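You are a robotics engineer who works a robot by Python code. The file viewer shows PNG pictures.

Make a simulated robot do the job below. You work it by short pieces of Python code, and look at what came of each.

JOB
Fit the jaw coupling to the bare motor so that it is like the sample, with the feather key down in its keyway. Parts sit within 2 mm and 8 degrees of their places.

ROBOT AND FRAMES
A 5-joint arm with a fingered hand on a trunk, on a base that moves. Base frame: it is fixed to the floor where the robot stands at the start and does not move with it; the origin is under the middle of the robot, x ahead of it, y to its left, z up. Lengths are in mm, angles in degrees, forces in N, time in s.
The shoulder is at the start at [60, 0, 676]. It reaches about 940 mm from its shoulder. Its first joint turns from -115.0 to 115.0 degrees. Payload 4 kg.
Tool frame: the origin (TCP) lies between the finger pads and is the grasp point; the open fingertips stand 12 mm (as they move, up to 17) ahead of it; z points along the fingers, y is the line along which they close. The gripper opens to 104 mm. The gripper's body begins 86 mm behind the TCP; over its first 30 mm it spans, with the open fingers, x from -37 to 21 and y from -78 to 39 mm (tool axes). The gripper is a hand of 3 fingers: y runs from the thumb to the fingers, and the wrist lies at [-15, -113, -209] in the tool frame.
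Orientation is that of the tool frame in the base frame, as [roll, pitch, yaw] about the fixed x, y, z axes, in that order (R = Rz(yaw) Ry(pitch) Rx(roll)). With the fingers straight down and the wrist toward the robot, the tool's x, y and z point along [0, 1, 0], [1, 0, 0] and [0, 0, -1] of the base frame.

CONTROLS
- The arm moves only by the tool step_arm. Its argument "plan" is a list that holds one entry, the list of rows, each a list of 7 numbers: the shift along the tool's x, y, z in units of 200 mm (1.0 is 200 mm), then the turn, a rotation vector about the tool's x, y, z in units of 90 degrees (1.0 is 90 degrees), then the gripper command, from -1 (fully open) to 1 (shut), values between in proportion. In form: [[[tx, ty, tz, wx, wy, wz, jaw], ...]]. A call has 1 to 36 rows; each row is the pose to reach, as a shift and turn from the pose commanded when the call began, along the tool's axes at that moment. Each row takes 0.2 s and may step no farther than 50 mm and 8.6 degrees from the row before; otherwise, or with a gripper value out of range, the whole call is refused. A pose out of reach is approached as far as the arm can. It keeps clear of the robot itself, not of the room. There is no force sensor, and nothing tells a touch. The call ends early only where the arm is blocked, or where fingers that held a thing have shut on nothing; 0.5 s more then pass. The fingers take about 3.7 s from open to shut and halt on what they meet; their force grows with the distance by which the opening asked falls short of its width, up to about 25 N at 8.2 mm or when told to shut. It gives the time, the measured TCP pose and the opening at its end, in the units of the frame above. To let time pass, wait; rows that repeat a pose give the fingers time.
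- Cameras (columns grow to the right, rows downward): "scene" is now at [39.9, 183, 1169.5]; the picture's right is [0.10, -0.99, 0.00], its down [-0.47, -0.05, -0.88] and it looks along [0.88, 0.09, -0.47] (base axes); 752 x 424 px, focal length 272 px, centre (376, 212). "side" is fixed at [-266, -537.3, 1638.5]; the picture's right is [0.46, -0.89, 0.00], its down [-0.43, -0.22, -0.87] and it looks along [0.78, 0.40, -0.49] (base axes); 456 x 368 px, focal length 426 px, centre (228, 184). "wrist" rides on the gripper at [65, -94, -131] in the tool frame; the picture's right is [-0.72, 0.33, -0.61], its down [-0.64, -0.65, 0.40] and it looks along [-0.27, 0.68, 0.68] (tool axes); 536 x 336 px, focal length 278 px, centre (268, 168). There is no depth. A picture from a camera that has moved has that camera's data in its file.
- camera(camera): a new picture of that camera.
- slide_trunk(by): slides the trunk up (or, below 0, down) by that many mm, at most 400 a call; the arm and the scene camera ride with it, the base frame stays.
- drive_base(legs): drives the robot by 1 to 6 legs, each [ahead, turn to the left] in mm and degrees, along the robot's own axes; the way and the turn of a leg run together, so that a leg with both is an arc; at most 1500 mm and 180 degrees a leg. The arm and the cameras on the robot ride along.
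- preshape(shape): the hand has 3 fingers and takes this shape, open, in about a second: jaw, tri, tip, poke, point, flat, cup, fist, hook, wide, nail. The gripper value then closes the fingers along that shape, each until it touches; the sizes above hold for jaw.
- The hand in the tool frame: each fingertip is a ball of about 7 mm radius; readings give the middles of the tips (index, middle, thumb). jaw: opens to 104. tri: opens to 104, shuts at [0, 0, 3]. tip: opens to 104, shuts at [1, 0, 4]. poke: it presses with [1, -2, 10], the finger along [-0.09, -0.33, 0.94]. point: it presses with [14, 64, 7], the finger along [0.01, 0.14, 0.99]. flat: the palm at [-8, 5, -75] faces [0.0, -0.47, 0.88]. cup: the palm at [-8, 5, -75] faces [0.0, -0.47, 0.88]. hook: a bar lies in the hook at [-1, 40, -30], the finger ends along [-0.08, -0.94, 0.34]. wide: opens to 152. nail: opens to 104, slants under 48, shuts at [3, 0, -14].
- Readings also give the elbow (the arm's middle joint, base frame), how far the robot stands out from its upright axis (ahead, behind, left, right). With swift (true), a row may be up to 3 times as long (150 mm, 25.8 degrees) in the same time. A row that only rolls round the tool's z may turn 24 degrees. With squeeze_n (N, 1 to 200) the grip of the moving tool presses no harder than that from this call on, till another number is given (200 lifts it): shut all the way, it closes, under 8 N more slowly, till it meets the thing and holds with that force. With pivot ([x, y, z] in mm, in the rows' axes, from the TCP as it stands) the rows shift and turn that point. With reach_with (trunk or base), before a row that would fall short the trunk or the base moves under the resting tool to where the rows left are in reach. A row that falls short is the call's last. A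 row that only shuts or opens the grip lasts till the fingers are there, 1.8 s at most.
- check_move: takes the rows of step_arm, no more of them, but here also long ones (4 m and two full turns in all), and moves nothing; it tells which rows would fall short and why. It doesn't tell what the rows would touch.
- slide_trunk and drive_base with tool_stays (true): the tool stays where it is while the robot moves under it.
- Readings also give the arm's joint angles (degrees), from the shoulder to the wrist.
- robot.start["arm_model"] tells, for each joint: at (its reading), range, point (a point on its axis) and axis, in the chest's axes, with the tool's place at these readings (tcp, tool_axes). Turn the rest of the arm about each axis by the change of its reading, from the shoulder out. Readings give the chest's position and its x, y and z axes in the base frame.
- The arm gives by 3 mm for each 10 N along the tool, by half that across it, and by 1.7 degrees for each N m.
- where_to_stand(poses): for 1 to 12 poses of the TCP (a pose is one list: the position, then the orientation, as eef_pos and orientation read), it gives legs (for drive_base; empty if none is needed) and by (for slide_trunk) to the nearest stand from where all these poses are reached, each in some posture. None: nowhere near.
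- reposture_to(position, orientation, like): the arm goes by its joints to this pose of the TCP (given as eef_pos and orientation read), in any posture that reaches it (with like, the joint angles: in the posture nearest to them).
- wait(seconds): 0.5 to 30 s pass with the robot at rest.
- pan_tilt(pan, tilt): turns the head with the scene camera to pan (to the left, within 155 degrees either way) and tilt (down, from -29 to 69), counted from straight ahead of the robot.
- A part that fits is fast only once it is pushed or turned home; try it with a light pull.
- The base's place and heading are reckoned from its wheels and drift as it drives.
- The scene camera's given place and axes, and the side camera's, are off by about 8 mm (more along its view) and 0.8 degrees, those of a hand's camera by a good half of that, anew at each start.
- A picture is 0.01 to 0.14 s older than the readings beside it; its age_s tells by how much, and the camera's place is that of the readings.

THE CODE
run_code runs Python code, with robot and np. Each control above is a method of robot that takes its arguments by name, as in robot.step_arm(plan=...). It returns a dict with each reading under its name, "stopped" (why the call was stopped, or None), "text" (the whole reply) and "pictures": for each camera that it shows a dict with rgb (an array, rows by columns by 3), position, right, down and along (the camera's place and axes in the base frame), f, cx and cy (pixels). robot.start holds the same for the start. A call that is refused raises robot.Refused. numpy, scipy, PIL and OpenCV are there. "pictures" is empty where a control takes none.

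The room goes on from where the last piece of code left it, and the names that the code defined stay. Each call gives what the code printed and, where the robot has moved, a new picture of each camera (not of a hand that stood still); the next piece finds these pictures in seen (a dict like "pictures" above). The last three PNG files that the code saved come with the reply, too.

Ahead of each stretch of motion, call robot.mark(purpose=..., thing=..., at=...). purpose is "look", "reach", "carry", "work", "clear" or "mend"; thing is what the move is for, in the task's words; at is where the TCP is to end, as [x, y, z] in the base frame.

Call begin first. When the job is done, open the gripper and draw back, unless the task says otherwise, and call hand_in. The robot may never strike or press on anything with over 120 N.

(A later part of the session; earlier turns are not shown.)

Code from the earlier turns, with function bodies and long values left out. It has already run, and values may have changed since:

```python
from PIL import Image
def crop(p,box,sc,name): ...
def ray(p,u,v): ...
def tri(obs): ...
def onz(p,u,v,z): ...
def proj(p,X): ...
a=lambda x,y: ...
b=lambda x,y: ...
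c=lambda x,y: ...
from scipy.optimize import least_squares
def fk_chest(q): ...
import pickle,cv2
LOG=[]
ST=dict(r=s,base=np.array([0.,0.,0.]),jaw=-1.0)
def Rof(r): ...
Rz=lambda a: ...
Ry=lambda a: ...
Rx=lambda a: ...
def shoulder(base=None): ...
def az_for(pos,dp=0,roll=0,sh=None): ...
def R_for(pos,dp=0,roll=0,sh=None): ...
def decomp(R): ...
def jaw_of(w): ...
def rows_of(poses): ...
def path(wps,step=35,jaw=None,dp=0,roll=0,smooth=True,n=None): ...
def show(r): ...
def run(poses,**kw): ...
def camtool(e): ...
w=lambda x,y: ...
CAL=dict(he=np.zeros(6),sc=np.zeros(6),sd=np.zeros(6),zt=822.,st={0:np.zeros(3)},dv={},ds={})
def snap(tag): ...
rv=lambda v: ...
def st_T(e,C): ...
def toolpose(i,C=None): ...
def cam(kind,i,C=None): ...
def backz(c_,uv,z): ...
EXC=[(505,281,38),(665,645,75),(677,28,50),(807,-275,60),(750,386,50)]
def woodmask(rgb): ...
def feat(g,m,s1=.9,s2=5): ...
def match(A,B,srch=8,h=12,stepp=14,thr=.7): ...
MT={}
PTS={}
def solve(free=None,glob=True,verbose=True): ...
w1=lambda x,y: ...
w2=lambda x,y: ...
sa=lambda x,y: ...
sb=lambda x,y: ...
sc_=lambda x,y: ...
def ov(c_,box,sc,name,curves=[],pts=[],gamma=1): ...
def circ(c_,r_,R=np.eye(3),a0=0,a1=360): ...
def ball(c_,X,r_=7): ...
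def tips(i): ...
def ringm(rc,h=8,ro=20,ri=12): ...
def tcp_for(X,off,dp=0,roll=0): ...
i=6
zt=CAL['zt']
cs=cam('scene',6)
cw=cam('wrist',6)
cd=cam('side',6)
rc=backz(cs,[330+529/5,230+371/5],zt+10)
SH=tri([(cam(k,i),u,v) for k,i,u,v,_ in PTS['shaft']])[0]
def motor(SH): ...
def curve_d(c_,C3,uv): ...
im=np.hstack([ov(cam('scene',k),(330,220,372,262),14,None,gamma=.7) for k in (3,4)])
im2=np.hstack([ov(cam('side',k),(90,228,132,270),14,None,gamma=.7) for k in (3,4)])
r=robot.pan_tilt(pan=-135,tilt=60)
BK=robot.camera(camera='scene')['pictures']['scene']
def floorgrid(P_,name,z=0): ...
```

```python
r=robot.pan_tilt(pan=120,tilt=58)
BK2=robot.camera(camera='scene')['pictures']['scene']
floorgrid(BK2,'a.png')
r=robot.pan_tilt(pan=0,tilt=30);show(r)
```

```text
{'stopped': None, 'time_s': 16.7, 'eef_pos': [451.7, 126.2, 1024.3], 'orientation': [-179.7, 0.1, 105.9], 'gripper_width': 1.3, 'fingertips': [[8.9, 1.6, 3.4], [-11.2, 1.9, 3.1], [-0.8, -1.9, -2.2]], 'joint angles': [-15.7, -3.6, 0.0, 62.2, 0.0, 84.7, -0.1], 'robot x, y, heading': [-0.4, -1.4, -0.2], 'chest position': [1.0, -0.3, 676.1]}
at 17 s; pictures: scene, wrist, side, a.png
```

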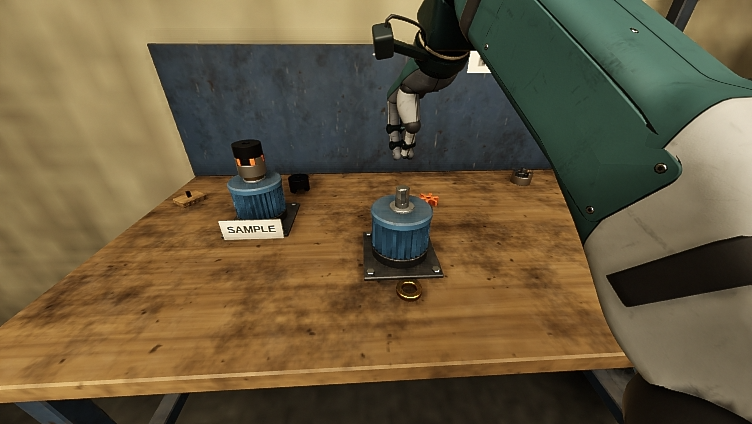

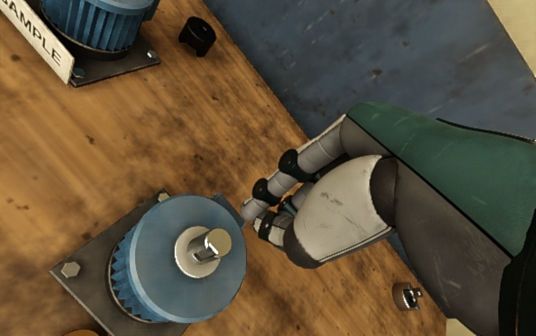

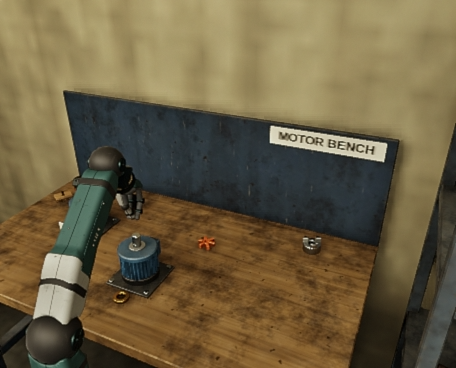

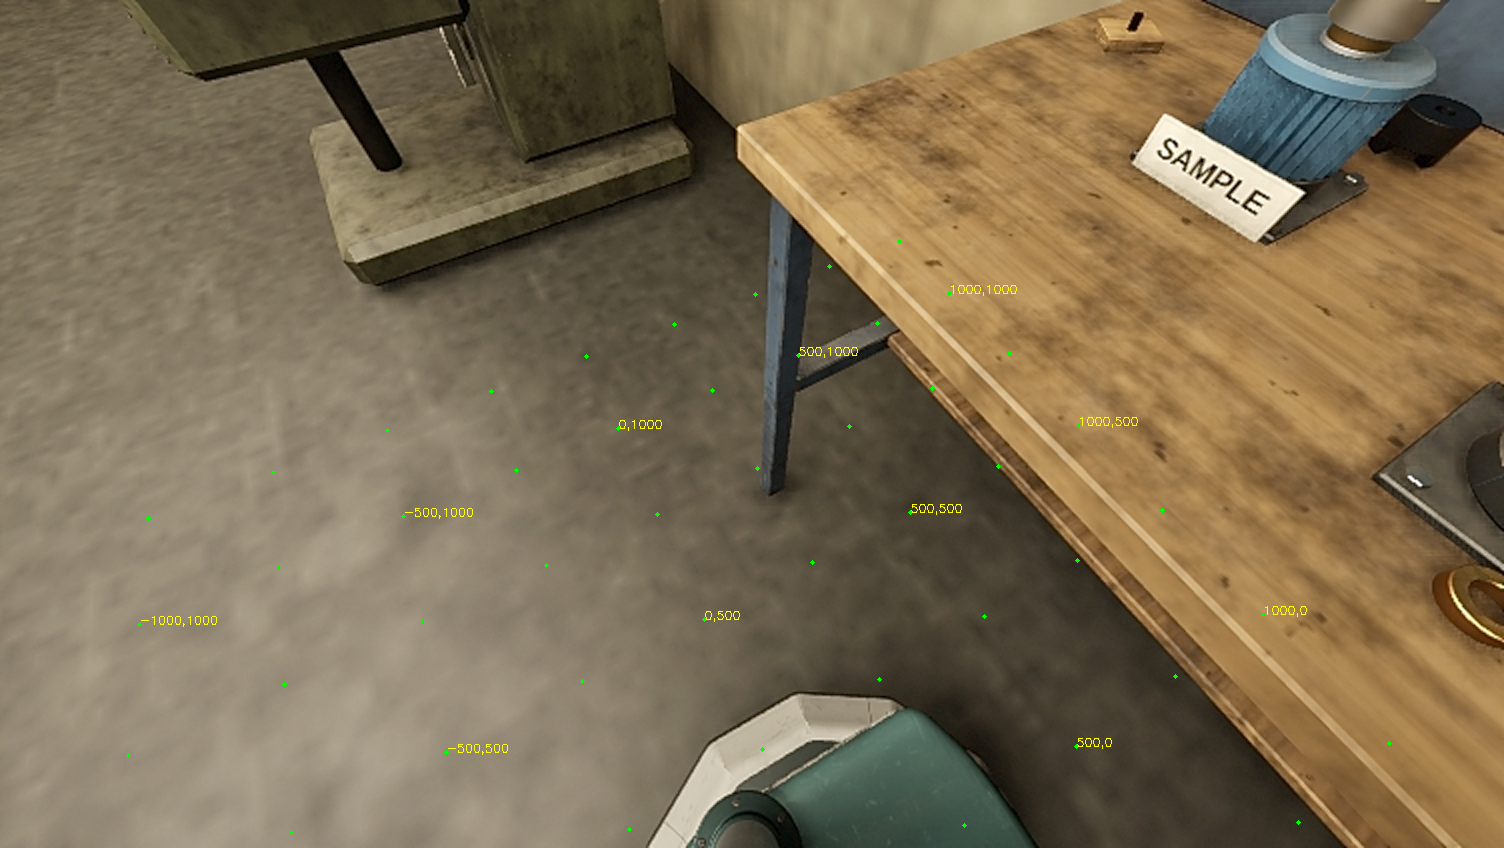

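```python
def after_base(r):
    ST['r']=r;ST['base']=np.array(r['robot x, y, heading'],float)
    ch=np.array(r['chest position']);ax=np.array(r['chest axes'])
    print('base',ST['base'],'chest',ch,np.degrees(np.arctan2(ax[0,1],ax[0,0])))
    prev=ST['st'];ST['st']+=1;CAL['st'][ST['st']]=CAL['st'][prev].copy()
    ST['p']=np.array(r['eef_pos']);ST['R']=Rof(r);show(r)
robot.mark(purpose='mend',thing='brass spacer ring',at=[322,105,834])
r=robot.preshape(shape='nail');show(r);ST['jaw']=-1.;ST['r']=r
e=snap('nail open')
PRE=(ST['p'].copy(),ST['R'].copy(),ST['base'].copy())
r=robot.drive_base(legs=[[-190,0]]);after_base(r);print(r['text'])
e=snap('backed')
print(LOG[-2]['scene']['position'],LOG[-2]['scene']['right'],e['scene']['position'],e['scene']['right'].tolist(),LOG[-2]['scene']['right'].tolist())
crop(e['wrist'],(0,0,536,336),2.5,'a.png')
crop(LOG[-2]['scene'],(350,50,450,180),8,'b.png')
```

```text
{'stopped': None, 'time_s': 17.6, 'eef_pos': [451.8, 126.2, 1024.3], 'orientation': [-179.7, 0.1, 105.9], 'gripper_width': 99.6, 'fingertips': [[4.1, 55.1, 4.6], [-8.9, -3.5, -46.3], [-1.3, -60.1, 1.4]], 'joint angles': [-15.7, -3.6, 0.0, 62.2, 0.0, 84.7, -0.1], 'robot x, y, heading': [-0.4, -1.4, -0.2], 'chest position': [1.0, -0.3, 676.1]}
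snap 7 nail open
base [-189.8    1.3    0.1] chest [-191.     0.2  675.9] -0.022918310582923086
{'stopped': None, 'time_s': 19.3, 'eef_pos': [260.6, 125.2, 1024.2], 'orientation': [-179.7, 0.1, 105.8], 'gripper_width': 90.0, 'fingertips': [[-0.6, 58.9, 2.5], [-9.0, -3.6, -47.2], [-0.2, -60.2, 0.8]], 'joint angles': [-15.7, -3.6, 0.0, 62.2, 0.0, 84.6, -0.1], 'robot x, y, heading': [-189.8, 1.3, 0.1], 'chest position': [-191.0, 0.2, 675.9]}
time_s: 19.3
eef_pos: [260.6, 125.2, 1024.2]
orientation: [-179.7, 0.1, 105.8]
gripper_width: 90.0
shape: nail
fingertips: [[-0.6, 58.9, 2.5], [-9.0, -3.6, -47.2], [-0.2, -60.2, 0.8]]
joint angles: [-15.7, -3.6, 0.0, 62.2, 0.0, 84.6, -0.1]
elbow: [-116.2, 4.4, 1017.5]
trunk travel left (down, up): [-189.0, 801.0]
robot x, y, heading: [-189.8, 1.3, 0.1]
stands out: [518.0, 286.0, 326.0, 326.0]
chest position: [-191.0, 0.2, 675.9]
chest axes: [[1.0, -0.0004, 0.0001], [0.0004, 1.0, -0.0001], [-0.0001, 0.0001, 1.0]]
head pan, tilt: [0.0, 30.0]
snap 8 backed
[  39.5  173.  1166.2] [-0. -1.  0.] [-151.7  173.1 1166.2] [-0.001, -1.0, 0.0001] [-0.0005, -1.0, 0.0001]
at 20 s; pictures: scene, wrist, side, a.png, b.png
```

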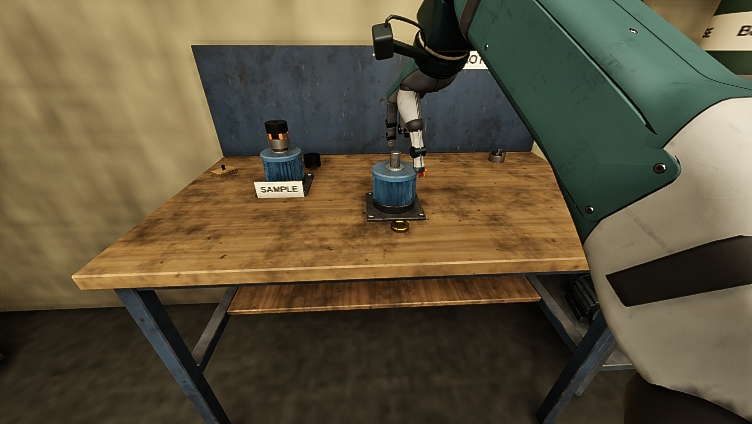

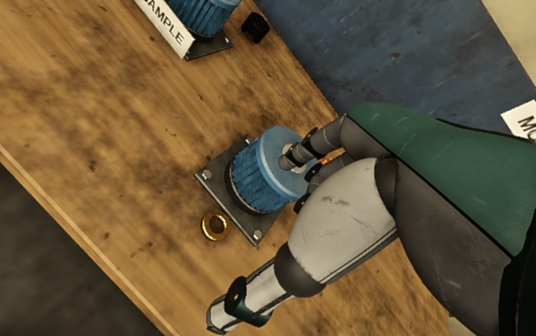

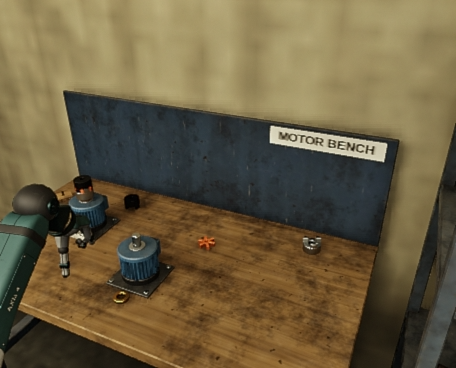

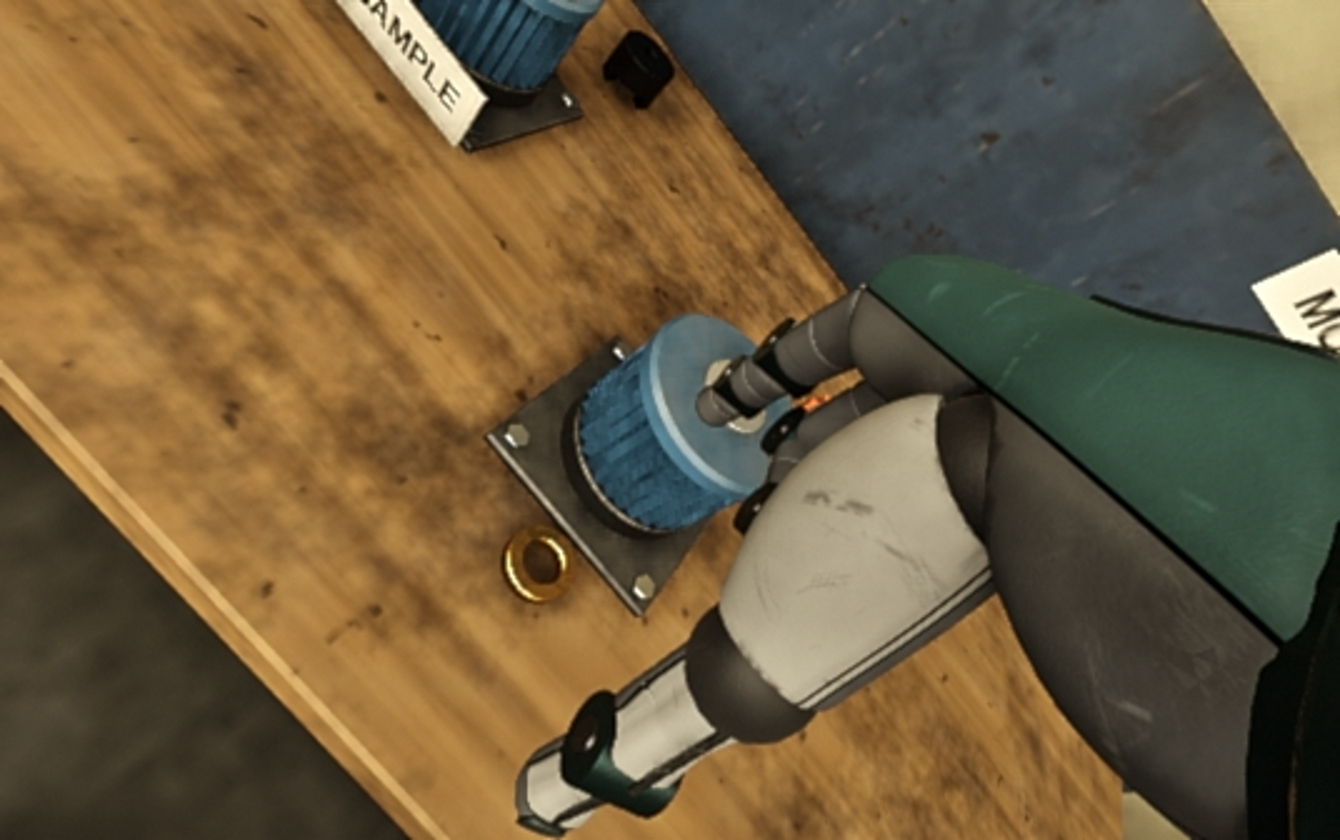

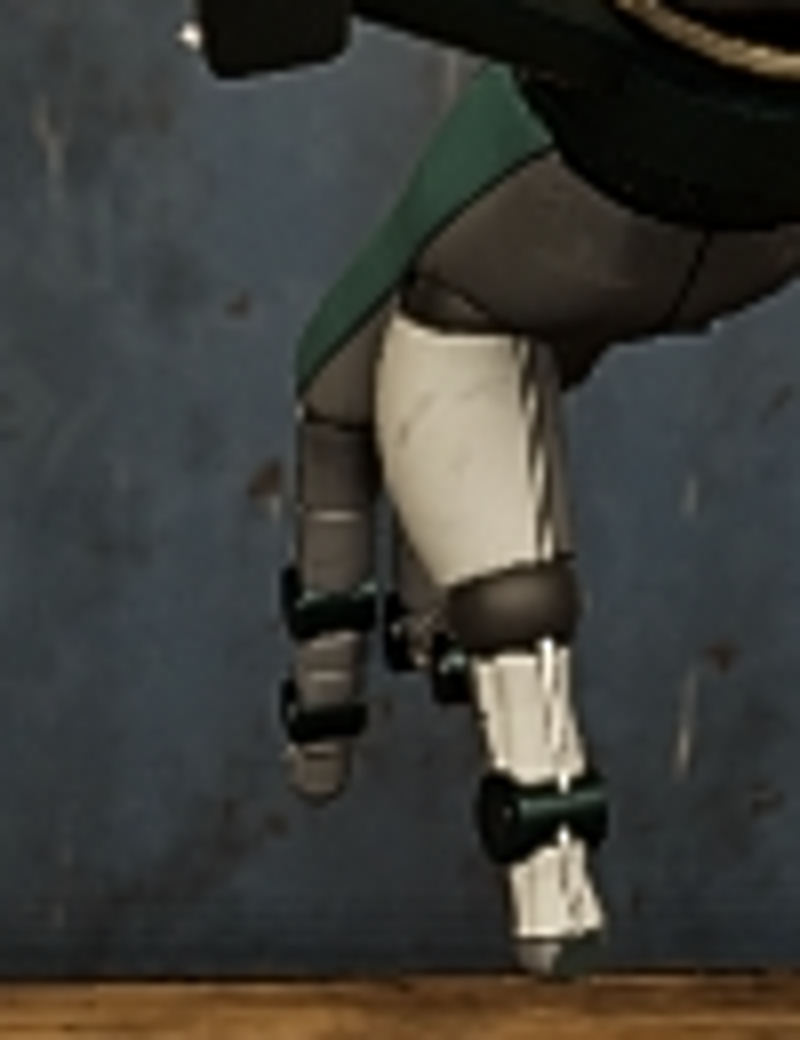

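```python
def base_from_scene(P_,pan=0,off=(39.6,173.0)):
    h=np.degrees(np.arctan2(P_['right'][0],-P_['right'][1]))+0.03-pan
    xy=P_['position'][:2]-(Rz(h)@[off[0],off[1],0])[:2];return np.r_[xy,h]
def carry_cmd(PRE,b1):
    p,R,b0=PRE;Rd=Rz(b1[2]-b0[2]);return Rd@(p-[b0[0],b0[1],0])+[b1[0],b1[1],0],Rd@R
ST['base']=base_from_scene(LOG[8]['scene']);print(ST['base'])
ST['p'],ST['R']=carry_cmd(PRE,ST['base']);LOG[8]['cmd']=(ST['p'].copy(),ST['R'].copy());LOG[8]['base']=ST['base'].copy()
def gsd(v):
    c_=cam(*v);return (c_['position'][2]-820)/c_['f']*(1 if v[0]=='wrist' else 1.6)
def link(A,refs,srch=5,stepp=18):
    n=[]
    for B in refs:
        X,Y=(A,B) if gsd(A)<gsd(B) else (B,A)
        MT.pop((Y,X),None)
        MT[X,Y]=match(X,Y,srch=srch,h=12 if Y[0]=='wrist' else 9,stepp=stepp if Y[0]=='wrist' else 12);n.append(len(MT[X,Y]))
    print('links',A,n)
def reg(i,refs,srch=6,scene=None):
    refs=[('wrist',k) if isinstance(k,int) else k for k in refs]
    for sr in (srch,2):
        link(('wrist',i),refs,sr)
        if scene: link(('scene',i),scene,sr)
        solve(free=[i],glob=False,verbose=(sr==2))
reg(8,[1,2,6,('scene',0)],srch=10,scene=[('scene',0),('wrist',6)])
link(('scene',7),[('scene',0),('wrist',6),('wrist',8)],3)
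solve();zt=CAL['zt']
cw=cam('wrist',8)
rc=backz(cw,[542/2.5,562/2.5],zt+10);print(rc,backz(cam('scene',6),[330+529/5,230+371/5],zt+10))
def to_odo(X):
    Rs,ts=st_T(dict(st=ST['st'],base=ST['base']),CAL);return Rs.T@(np.array(X,float)-ts)
g=tcp_for(to_odo([rc[0],rc[1],860]),[1,33,0])
robot.mark(purpose='mend',thing='brass spacer ring',at=[float(g[0]),float(g[1]),834.])
pl=path([g+[-8,0,60],g],jaw=jaw_of(50),n=8)
print(robot.check_move(plan=[rows_of(pl)])['text'])
r=run(pl)
e=snap('nail over ring')
reg(9,[8,6,('scene',0)])
cw=cam('wrist',9);ov(cw,(180,130,360,320),5,'a.png',[ball(cw,t) for t in tips(9)]+ringm(rc,10,21,12.5)[:2],tips(9))
cd=cam('side',9);_=ov(cd,(60,215,170,320),9,'b.png',[ball(cd,t) for t in tips(9)])
```

```text
[-191.38    0.12   -0.03]
links ('wrist', 8) [11, 5, 12, 143]
links ('scene', 8) [386, 4]
links ('wrist', 8) [13, 9, 74, 143]
links ('scene', 8) [386, 4]
ds 8 [-0.46 -0.16  0.28 -0.    0.12  0.07] +- [0.51 0.22 0.31 0.01 0.06 0.03]
dv 8 [-0.11 -0.15 -0.13 -0.14 -0.06  0.14] +- [0.35 0.37 0.13 0.02 0.02 0.07]
st 1 [ 1.88 -0.91  0.17] +- [0.39 0.55 0.07]
links ('scene', 7) [333, 21, 134]
he None [ 1.43 -5.33 -3.9  -0.09  0.22 -0.33] +- [0.64 1.07 1.01 0.1  0.08 0.1 ]
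sc None [ 4.6   4.16 -1.29 -0.61  0.06 -0.  ] +- [1.02 0.75 1.31 0.03 0.11 0.07]
sd None [ 2.95  2.93  2.96  0.44 -0.42  0.22] +- [2.47 1.71 2.72 0.06 0.12 0.07]
zt None [820.] +- [1.3]
ds 7 [-0.13 -0.14  0.17  0.    0.   -0.  ] +- [0.17 0.15 0.12 0.02 0.01 0.01]
ds 8 [-0.37 -0.11  0.16  0.    0.11  0.06] +- [0.54 0.24 0.36 0.02 0.06 0.04]
dv 6 [-0.16  0.32  0.08 -0.08 -0.03  0.27] +- [0.32 0.32 0.26 0.06 0.06 0.05]
dv 8 [-0.06 -0.12 -0.02 -0.11 -0.04  0.12] +- [0.35 0.37 0.27 0.05 0.06 0.07]
st 1 [ 1.86 -0.74  0.16] +- [0.68 0.76 0.07]
[355.58 113.77 830.  ] [353.82 113.68 830.  ]
every row is in reach
fingertips at the last pose, as now bent (base frame): [[379.0, 119.0, 857.0], [319.0, 97.0, 906.0], [262.0, 95.0, 859.0]]
{'stopped': None, 'time_s': 22.3, 'eef_pos': [321.7, 107.7, 859.8], 'orientation': [-179.9, 0.3, 101.8], 'gripper_width': 50.6, 'fingertips': [[1.6, 32.4, -11.6], [-9.0, -3.6, -47.2], [1.0, -31.3, -12.3]], 'joint angles': [-11.5, -6.5, 0.0, 94.3, 0.0, 55.3, -0.5], 'robot x, y, heading': [-189.6, 1.3, 0.1], 'chest position': [-190.7, 0.2, 675.9]}
 err [-0.16  2.11 -0.2 ] [-0.31  0.04  0.56]
snap 9 nail over ring
links ('wrist', 9) [33, 35, 51]
links ('wrist', 9) [32, 36, 45]
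dv 9 [-0.6   0.06  0.08 -0.25 -0.2   0.29] +- [0.12 0.09 0.12 0.03 0.03 0.05]
st 1 [ 2.29 -1.81  0.28] +- [0.23 0.54 0.06]
at 22 s; pictures: scene, wrist, side, a.png, b.png
```

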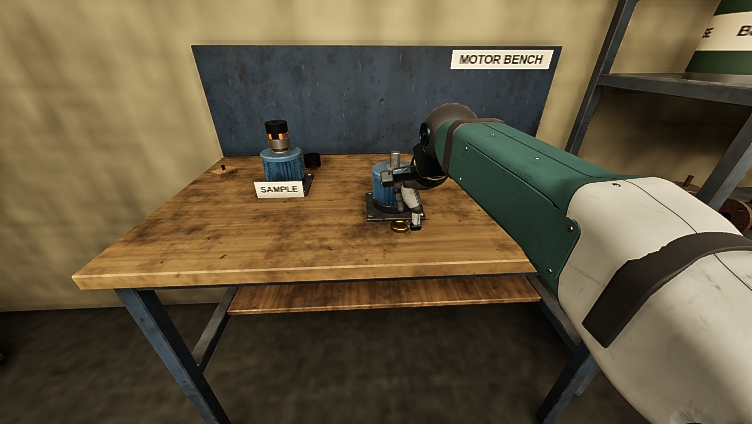

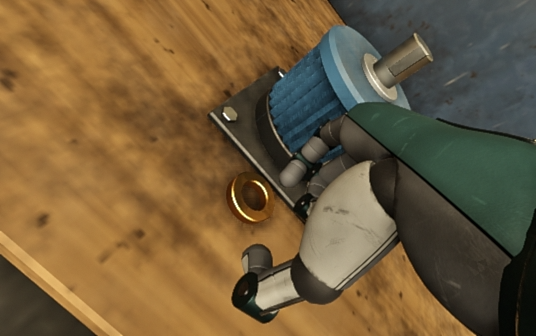

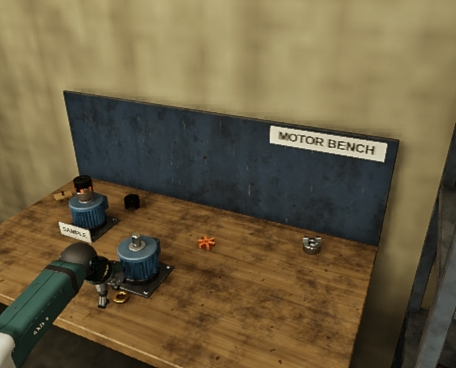

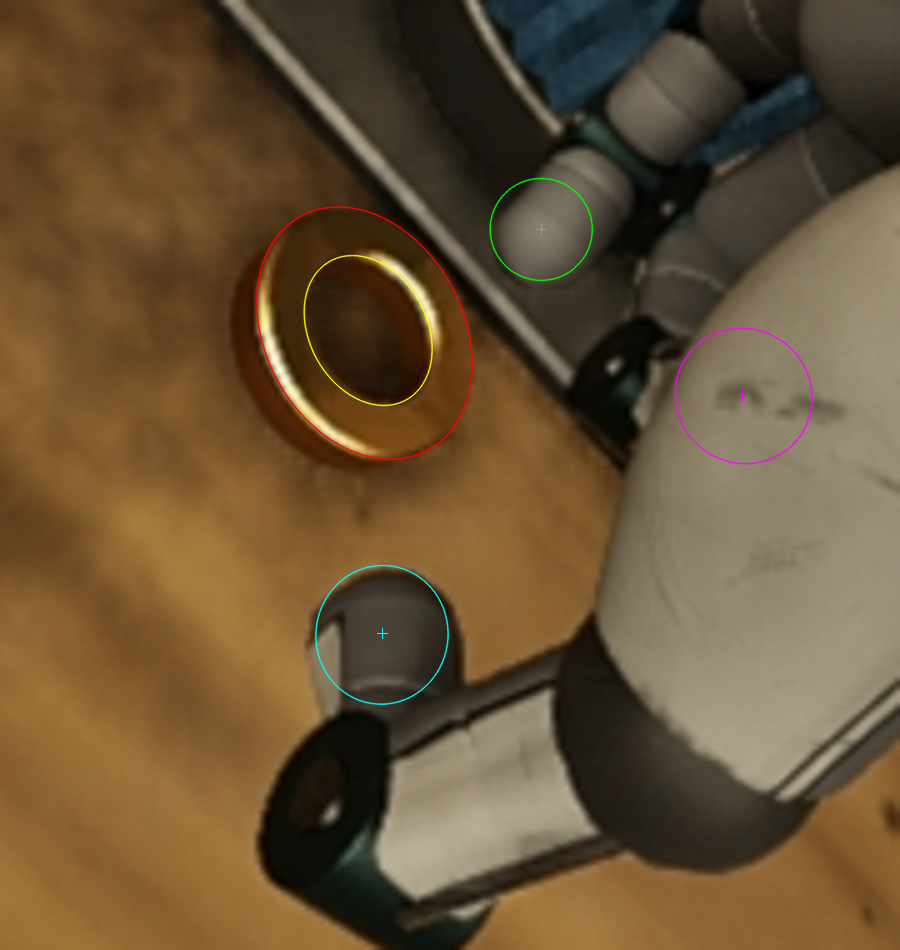

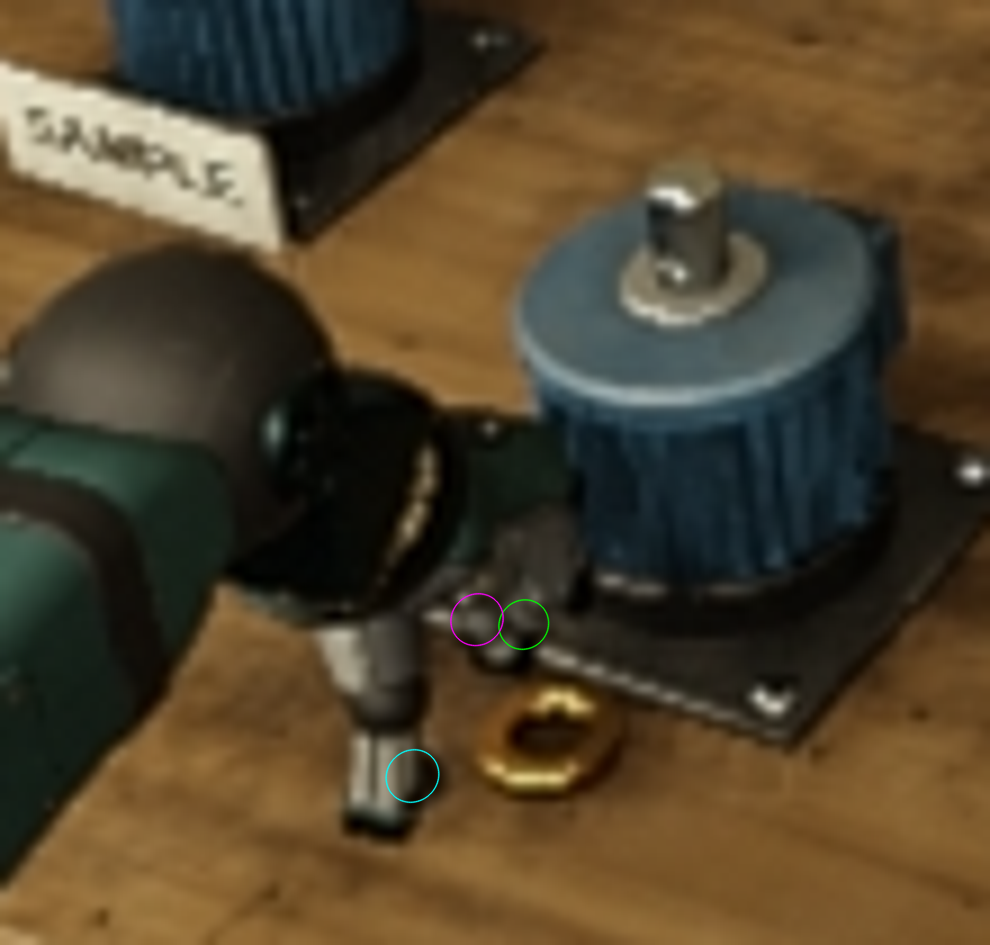

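```python
solve(verbose=False);zt=CAL['zt'];print(zt,CAL['he'])
def actual(i=-1):
    return toolpose(i%len(LOG))
def goal(X,off,i=-1):
    """commanded TCP that brings tool point off to world point X, using the last measured view"""
    i%=len(LOG);p,R=toolpose(i);pc,Rc=LOG[i]['cmd'];Rs,_=st_T(LOG[i],CAL);_,dp,ro=decomp(Rc)
    g=pc.copy()
    for _ in range(4):
        Rn=R@Rc.T@R_for(g,dp,ro);g=pc+Rs.T@(np.array(X,float)-Rn@np.array(off,float)-p)
    return g
cw=cam('wrist',9);rc=backz(cw,[180+370/5,130+328/5],zt+10);print(rc)
g1=goal([rc[0],rc[1],zt+12.5],[1.3,33.5,-12]);yv=ST['R'][:,1]*[1,1,0]
g2=g1-yv*36
g3=g2+yv*4+[0,0,14]
g4=g2+yv*38+[0,0,14]
robot.mark(purpose='mend',thing='brass spacer ring',at=list(map(float,g4)))
def seq(segs):
    """chain of straight or rounded segments: (waypoints, n rows, jaw)"""
    sv=(ST['p'],ST['R'],ST['jaw']);out=[]
    for sg in segs:
        kw=sg[3] if len(sg)>3 else {}
        out+=path(sg[0],n=sg[1],jaw=sg[2],**kw);ST['p'],ST['R'],ST['jaw']=out[-1]
    ST['p'],ST['R'],ST['jaw']=sv;return out
pl=seq([([g1],4,None),([g2],6,None),([g3,g4],5,None)])
print(robot.check_move(plan=[rows_of(pl)])['text'])
r=run(pl)
e=snap('after drag');EXC.append((323,108,38))
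reg(10,[8,9,('scene',0)])
cw=cam('wrist',10);ov(cw,(200,140,340,320),6,'a.png',[ball(cw,t) for t in tips(10)],tips(10))
cd=cam('side',10);_=ov(cd,(60,225,170,330),9,'b.png')
```

```text
819.8323829113446 [ 1.43 -5.38 -3.63 -0.05  0.29 -0.39]
[355.91 113.91 829.83]
every row is in reach
fingertips at the last pose, as now bent (base frame): [[354.0, 114.0, 845.0], [321.0, 97.0, 881.0], [292.0, 101.0, 847.0]]
{'stopped': None, 'time_s': 25.7, 'eef_pos': [323.0, 106.1, 833.7], 'orientation': [-179.8, 0.1, 101.3], 'gripper_width': 50.6, 'fingertips': [[1.6, 32.4, -11.6], [-9.0, -3.6, -47.2], [1.0, -31.3, -12.3]], 'joint angles': [-11.3, -6.7, 0.0, 98.7, 0.0, 51.2, -0.2], 'robot x, y, heading': [-189.6, 1.3, 0.1], 'chest position': [-190.8, 0.2, 675.9]}
 err [-1.14  0.7  -0.54] [-0.14  0.18  0.13]
snap 10 after drag
links ('wrist', 10) [23, 109, 36]
links ('wrist', 10) [20, 114, 31]
dv 10 [-0.7  -0.83 -0.25 -0.07 -0.01 -0.05] +- [0.04 0.04 0.06 0.02 0.03 0.02]
st 1 [ 1.91 -1.49  0.26] +- [0.2  0.51 0.05]
at 26 s; pictures: scene, wrist, side, a.png, b.png
```

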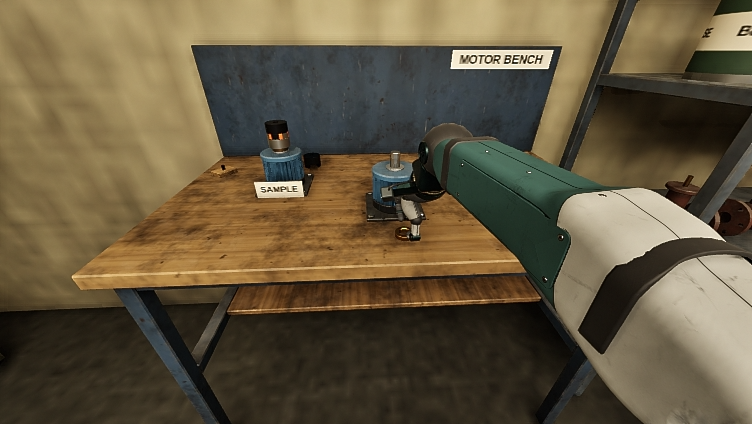

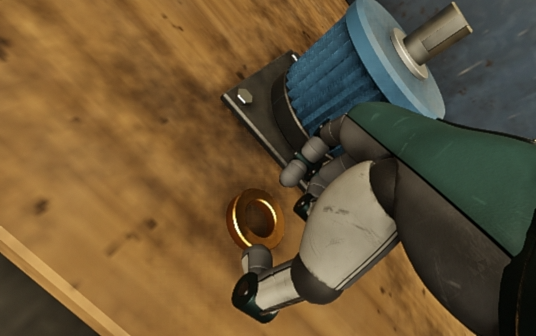

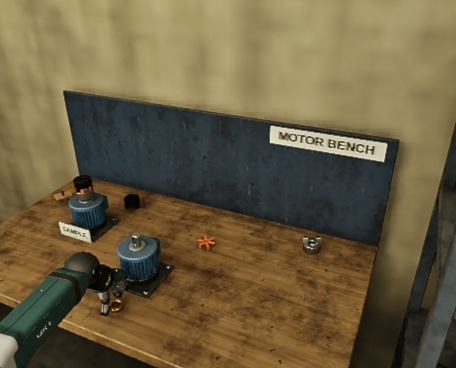

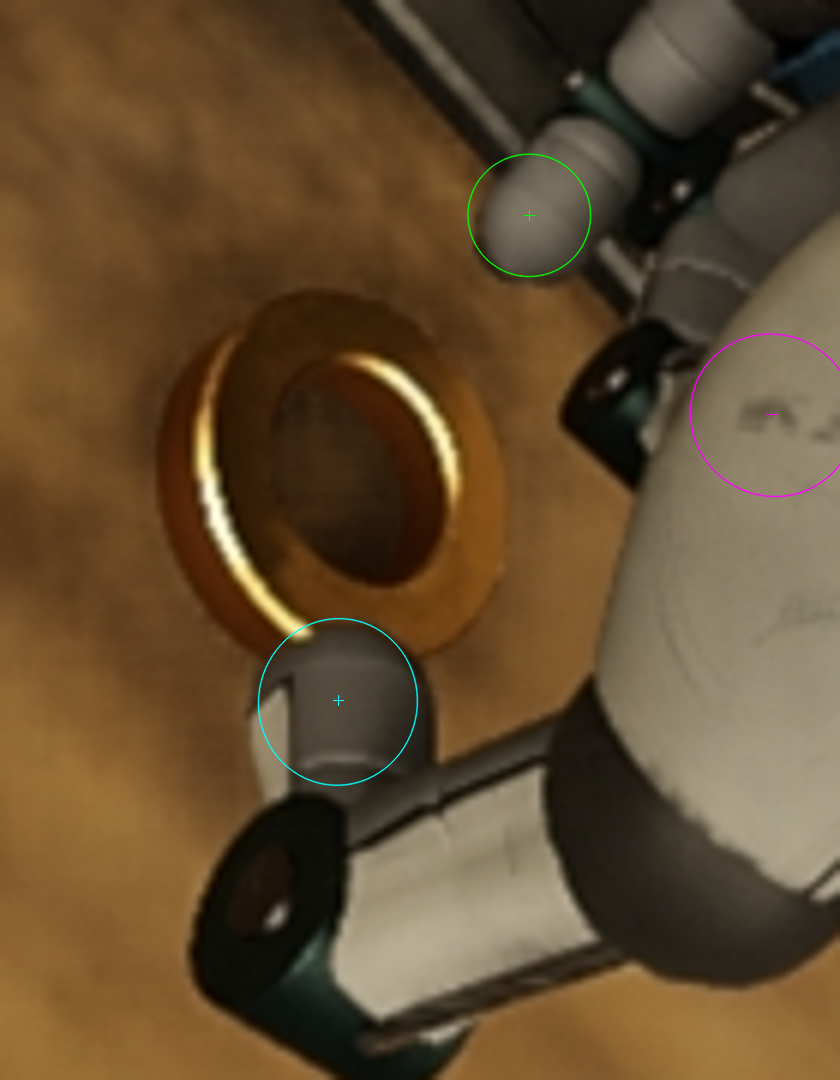

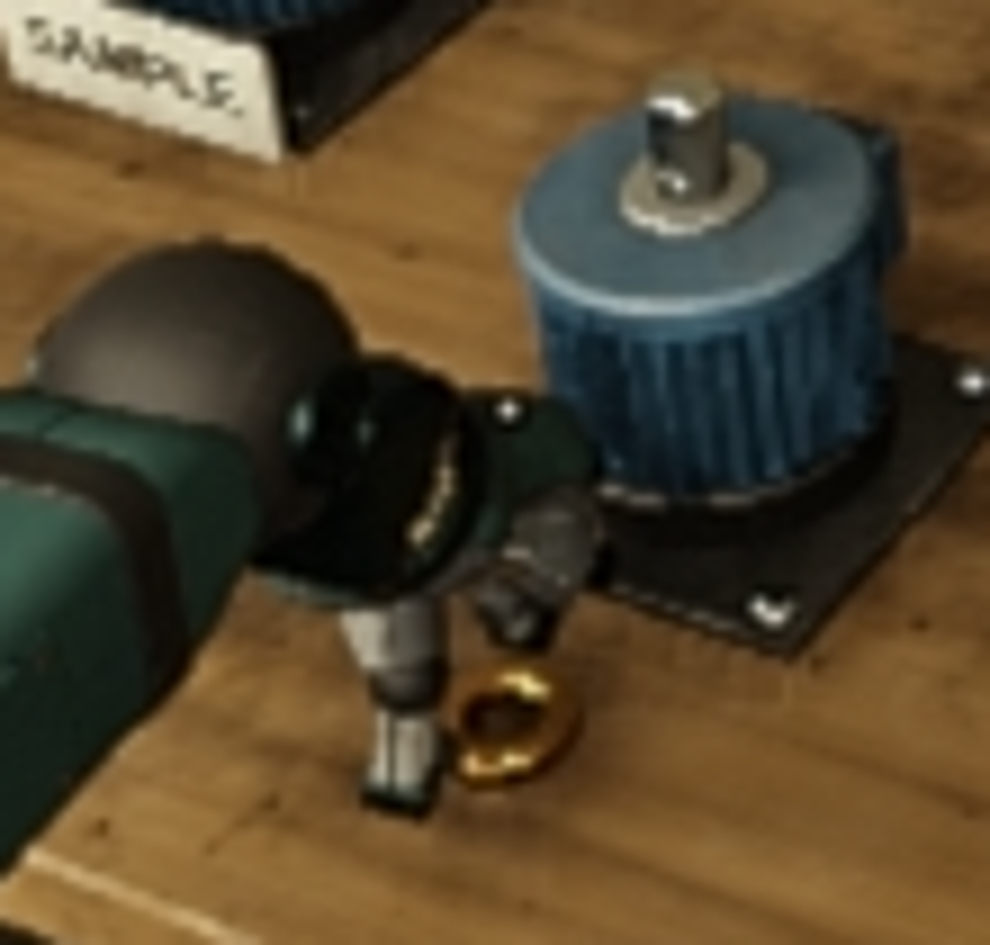

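```python
def px(pts,o,sc): return np.array(pts,float)/sc+o
def tool_ray(i,uv,axis,val):
    cw=cam('wrist',i);p,R=toolpose(i);o,d=ray(cw,*uv);o=R.T@(o-p);d=R.T@d;return o+d*(val-o[axis])/d[axis]
print('thumb knuckle',tool_ray(10,(243.7,288.3),0,10),tool_ray(10,(232,298),0,10))
cw=cam('wrist',10)
A_=px([(270,297),(320,289),(380,308),(430,348),(475,412),(500,475),(506,540),(495,600),(465,640)],(200,140),6)
B_=px([(205,347),(170,405),(157,470),(167,540),(200,605),(240,648)],(200,140),6)
C_=px([(275,400),(270,450),(285,510),(320,560),(370,585),(410,580)],(200,140),6)
def f(x): return np.r_[curve_d(cw,circ([x[0],x[1],zt+x[2]],x[3]),A_),curve_d(cw,circ([x[0],x[1],zt+1],x[3]),B_),curve_d(cw,circ([x[0],x[1],zt+x[2]],x[4]),C_)]
so=least_squares(f,[323,108,9,21,12.5]);print(so.x,so.fun)
rc=np.array([so.x[0],so.x[1],zt+so.x[2]]);p,R=actual();print('in tool',R.T@(rc-p))
_=ov(cw,(215,175,300,260),12,'a.png',ringm(rc,so.x[2]-1,so.x[3],so.x[4]),gamma=.7)
```

```text
thumb knuckle [ 10.   -55.84 -29.17] [ 10.   -59.48 -22.8 ]
[327.11 105.16   8.3   21.3   12.16] [ 0.83  0.45 -0.27 -0.8  -0.9  -0.34  0.03  0.68  0.19 -0.37 -0.55 -0.01
  0.29  0.15  0.02  1.12 -0.3  -0.85 -0.64 -0.13  0.58]
in tool [-0.7   2.14  5.86]
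at 26 s; pictures: a.png
```

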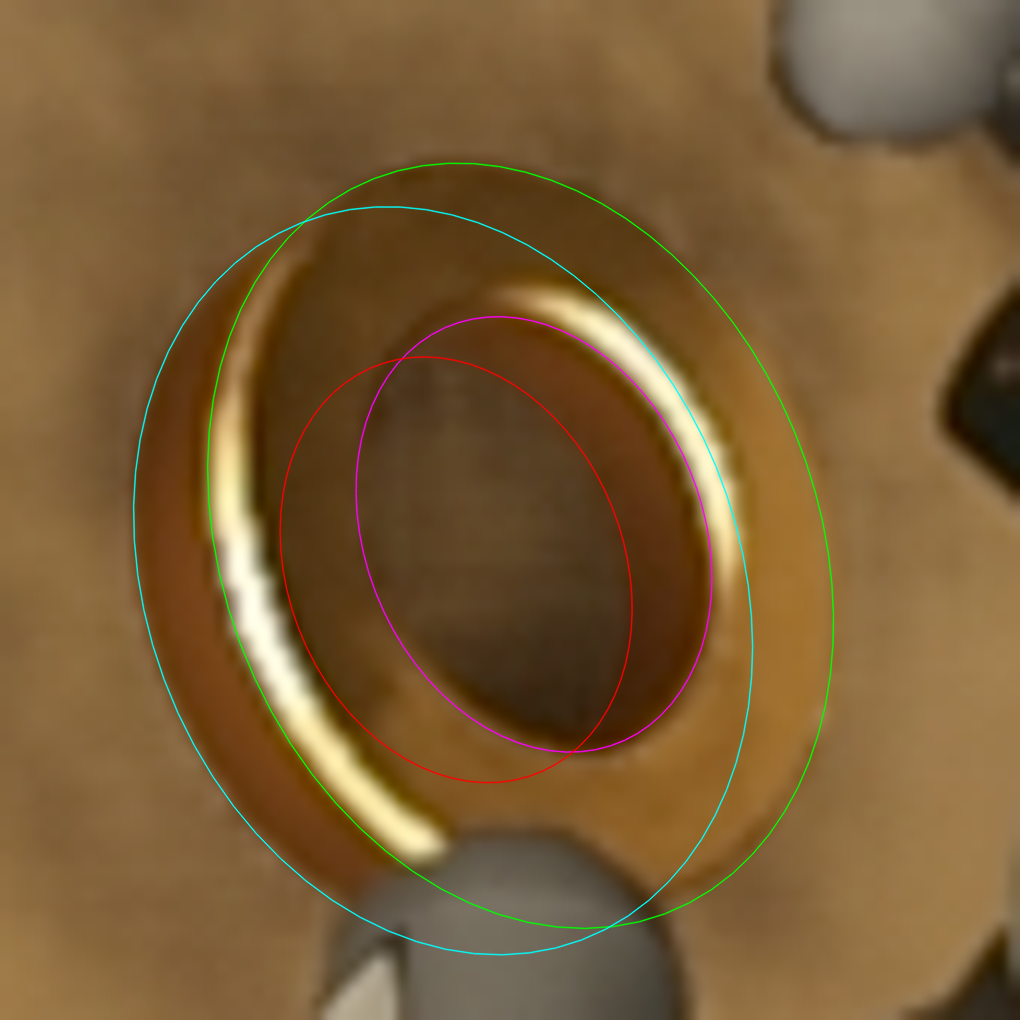

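```python
g=goal([rc[0],rc[1],815.2],[1.5,.4,0])
robot.mark(purpose='mend',thing='brass spacer ring',at=list(map(float,g)))
r=run(path([g+[0,0,12],g],n=4))
e=snap('nail down')
reg(11,[9,10])
cw=cam('wrist',11);_=ov(cw,(220,140,340,300),6,'a.png',[ball(cw,t) for t in tips(11)]+ringm(rc,7.3,21.3,12.2)[:2],tips(11),gamma=.7)
print(actual()[0])
```

```text
{'stopped': None, 'time_s': 27.0, 'eef_pos': [326.2, 104.0, 815.6], 'orientation': [-179.9, 0.2, 101.3], 'gripper_width': 50.4, 'fingertips': [[1.6, 32.4, -11.6], [-9.0, -3.6, -47.2], [1.0, -31.3, -12.3]], 'joint angles': [-11.1, -6.5, 0.0, 101.4, 0.0, 48.2, -0.3], 'robot x, y, heading': [-189.6, 1.3, 0.1], 'chest position': [-190.8, 0.2, 676.0]}
 err [-0.07  0.43  0.15] [-0.22  0.06  0.4 ]
snap 11 nail down
links ('wrist', 11) [92, 111]
links ('wrist', 11) [96, 118]
dv 11 [-0.27 -0.24  0.98 -0.16 -0.16  0.14] +- [0.04 0.02 0.05 0.02 0.02 0.01]
st 1 [ 0.  0. -0.] +- [20. 20.  2.]
[326.   103.32 816.43]
at 27 s; pictures: scene, wrist, side, a.png
```

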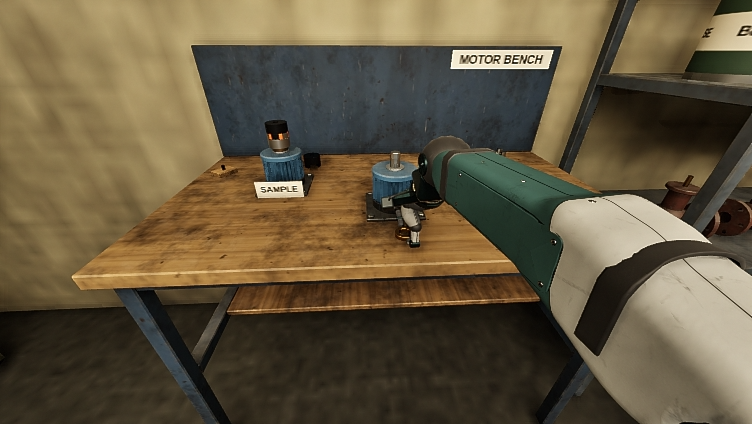

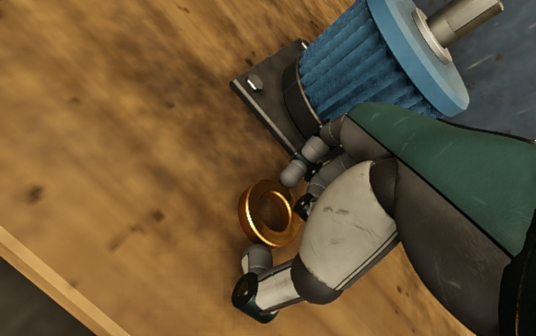

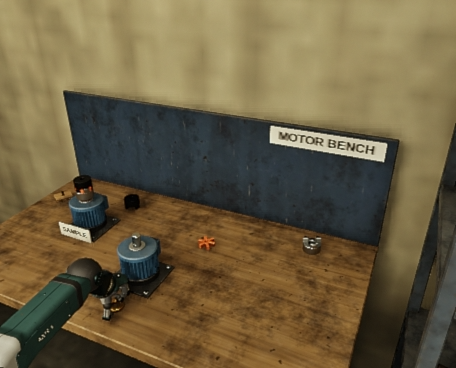

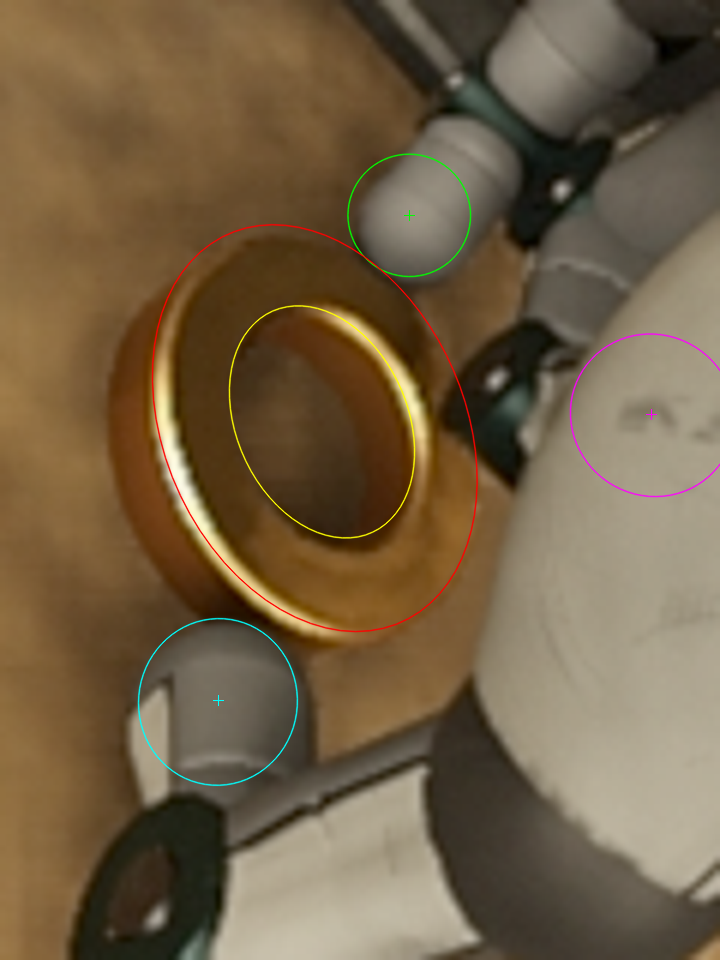

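```python
def solve_view(i):
    """pose of one wrist view, all else fixed"""
    A0=('wrist',i);use={k:m for k,m in MT.items() if A0 in k and len(m)};cs={v:cam(*v) for k in use for v in k}
    SG=np.array([.6,.6,.6,.15,.15,.2])*LOG[i].get('loose',1)
    def res(x):
        CAL['dv'][i]=x.copy();cs[A0]=cam(*A0);o=[x/SG]
        for (A,B),m in use.items():
            d=proj(cs[B],backz(cs[A],m[:,:2],CAL['zt']))-m[:,2:4];z=np.einsum('nij,nj->ni',m[:,4:].reshape(-1,2,2),d).ravel()
            o.append(np.sign(z)*np.sqrt(4*np.log1p(z*z/4))*.6)
        return np.concatenate(o)
    so=least_squares(res,CAL['dv'].get(i,np.zeros(6)),x_scale=SG);CAL['dv'][i]=so.x
    return so.x,np.sqrt(np.diag(np.linalg.inv(so.jac.T@so.jac)))
reg_station=reg
def reg(i,refs,srch=6):
    refs=[('wrist',k) if isinstance(k,int) else k for k in refs]
    for sr in (srch,2):
        link(('wrist',i),refs,sr);o=solve_view(i)
    print('dv',i,*o)
CAL['st'][1]=np.array([1.91,-1.49,.26]);LOG[11]['loose']=3;LOG[9]['loose']=2;LOG[10]['loose']=2
solve()
p=ST['p']+[0,0,-.6]
r=run([(p,R_for(p),jaw_of(47)),(p,R_for(p),1.0)],squeeze_n=6)
e=snap('nail shut')
r=run(path([p+[0,0,16]],n=3))
e=snap('nail lifted')
Image.fromarray(np.hstack([ov(cam('wrist',k),(225,150,315,290),5.5,None,gamma=.7) for k in (11,12,13)])).save('a.png')
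Image.fromarray(np.hstack([ov(cam('side',k),(90,275,140,325),10,None,gamma=.7) for k in (11,12,13)])).save('b.png')
Image.fromarray(np.hstack([ov(cam('scene',k),(385,210,430,255),11,None,gamma=.7) for k in (11,12,13)])).save('c.png')
```

```text
he None [ 1.39 -5.29 -3.72 -0.06  0.25 -0.37] +- [0.63 1.05 1.   0.1  0.08 0.1 ]
sc None [ 4.66  4.21 -1.18 -0.61  0.06 -0.01] +- [1.   0.73 1.29 0.03 0.11 0.06]
sd None [ 3.27  2.66  2.49  0.43 -0.42  0.21] +- [2.41 1.69 2.46 0.06 0.12 0.07]
zt None [819.77] +- [1.21]
dv 9 [-0.18  0.11  0.01 -0.24 -0.19  0.34] +- [0.31 0.33 0.29 0.06 0.06 0.07]
dv 10 [-0.66 -0.64 -0.28 -0.11 -0.04  0.03] +- [0.31 0.33 0.32 0.06 0.07 0.07]
dv 11 [-0.23 -0.05  0.96 -0.2  -0.2   0.22] +- [0.32 0.34 0.35 0.06 0.07 0.07]
st 1 [ 1.71 -1.04  0.19] +- [0.59 0.73 0.07]
{'stopped': None, 'time_s': 28.3, 'eef_pos': [324.8, 105.6, 814.0], 'orientation': [-179.9, 0.2, 101.3], 'gripper_width': 37.5, 'fingertips': [[1.9, 26.0, -13.7], [-9.1, -3.0, -56.0], [0.6, -27.3, -15.2]], 'joint angles': [-11.1, -6.5, 0.0, 101.6, 0.0, 48.0, -0.3], 'robot x, y, heading': [-189.6, 1.3, 0.1], 'chest position': [-190.7, 0.2, 675.9]}
 err [-1.47  2.03 -0.85] [-0.22  0.06  0.4 ]
snap 12 nail shut
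{'stopped': None, 'time_s': 29.4, 'eef_pos': [326.2, 105.2, 829.4], 'orientation': [-179.9, 0.2, 101.3], 'gripper_width': 38.0, 'fingertips': [[1.9, 26.0, -13.7], [-9.4, -3.6, -55.0], [0.6, -27.3, -15.2]], 'joint angles': [-11.1, -6.4, 0.0, 98.9, 0.0, 50.6, -0.3], 'robot x, y, heading': [-189.6, 1.3, 0.1], 'chest position': [-190.7, 0.2, 675.9]}
 err [-0.07  1.63 -1.45] [-0.22  0.06  0.4 ]
snap 13 nail lifted
at 29 s; pictures: scene, wrist, side, a.png, b.png, c.png
```

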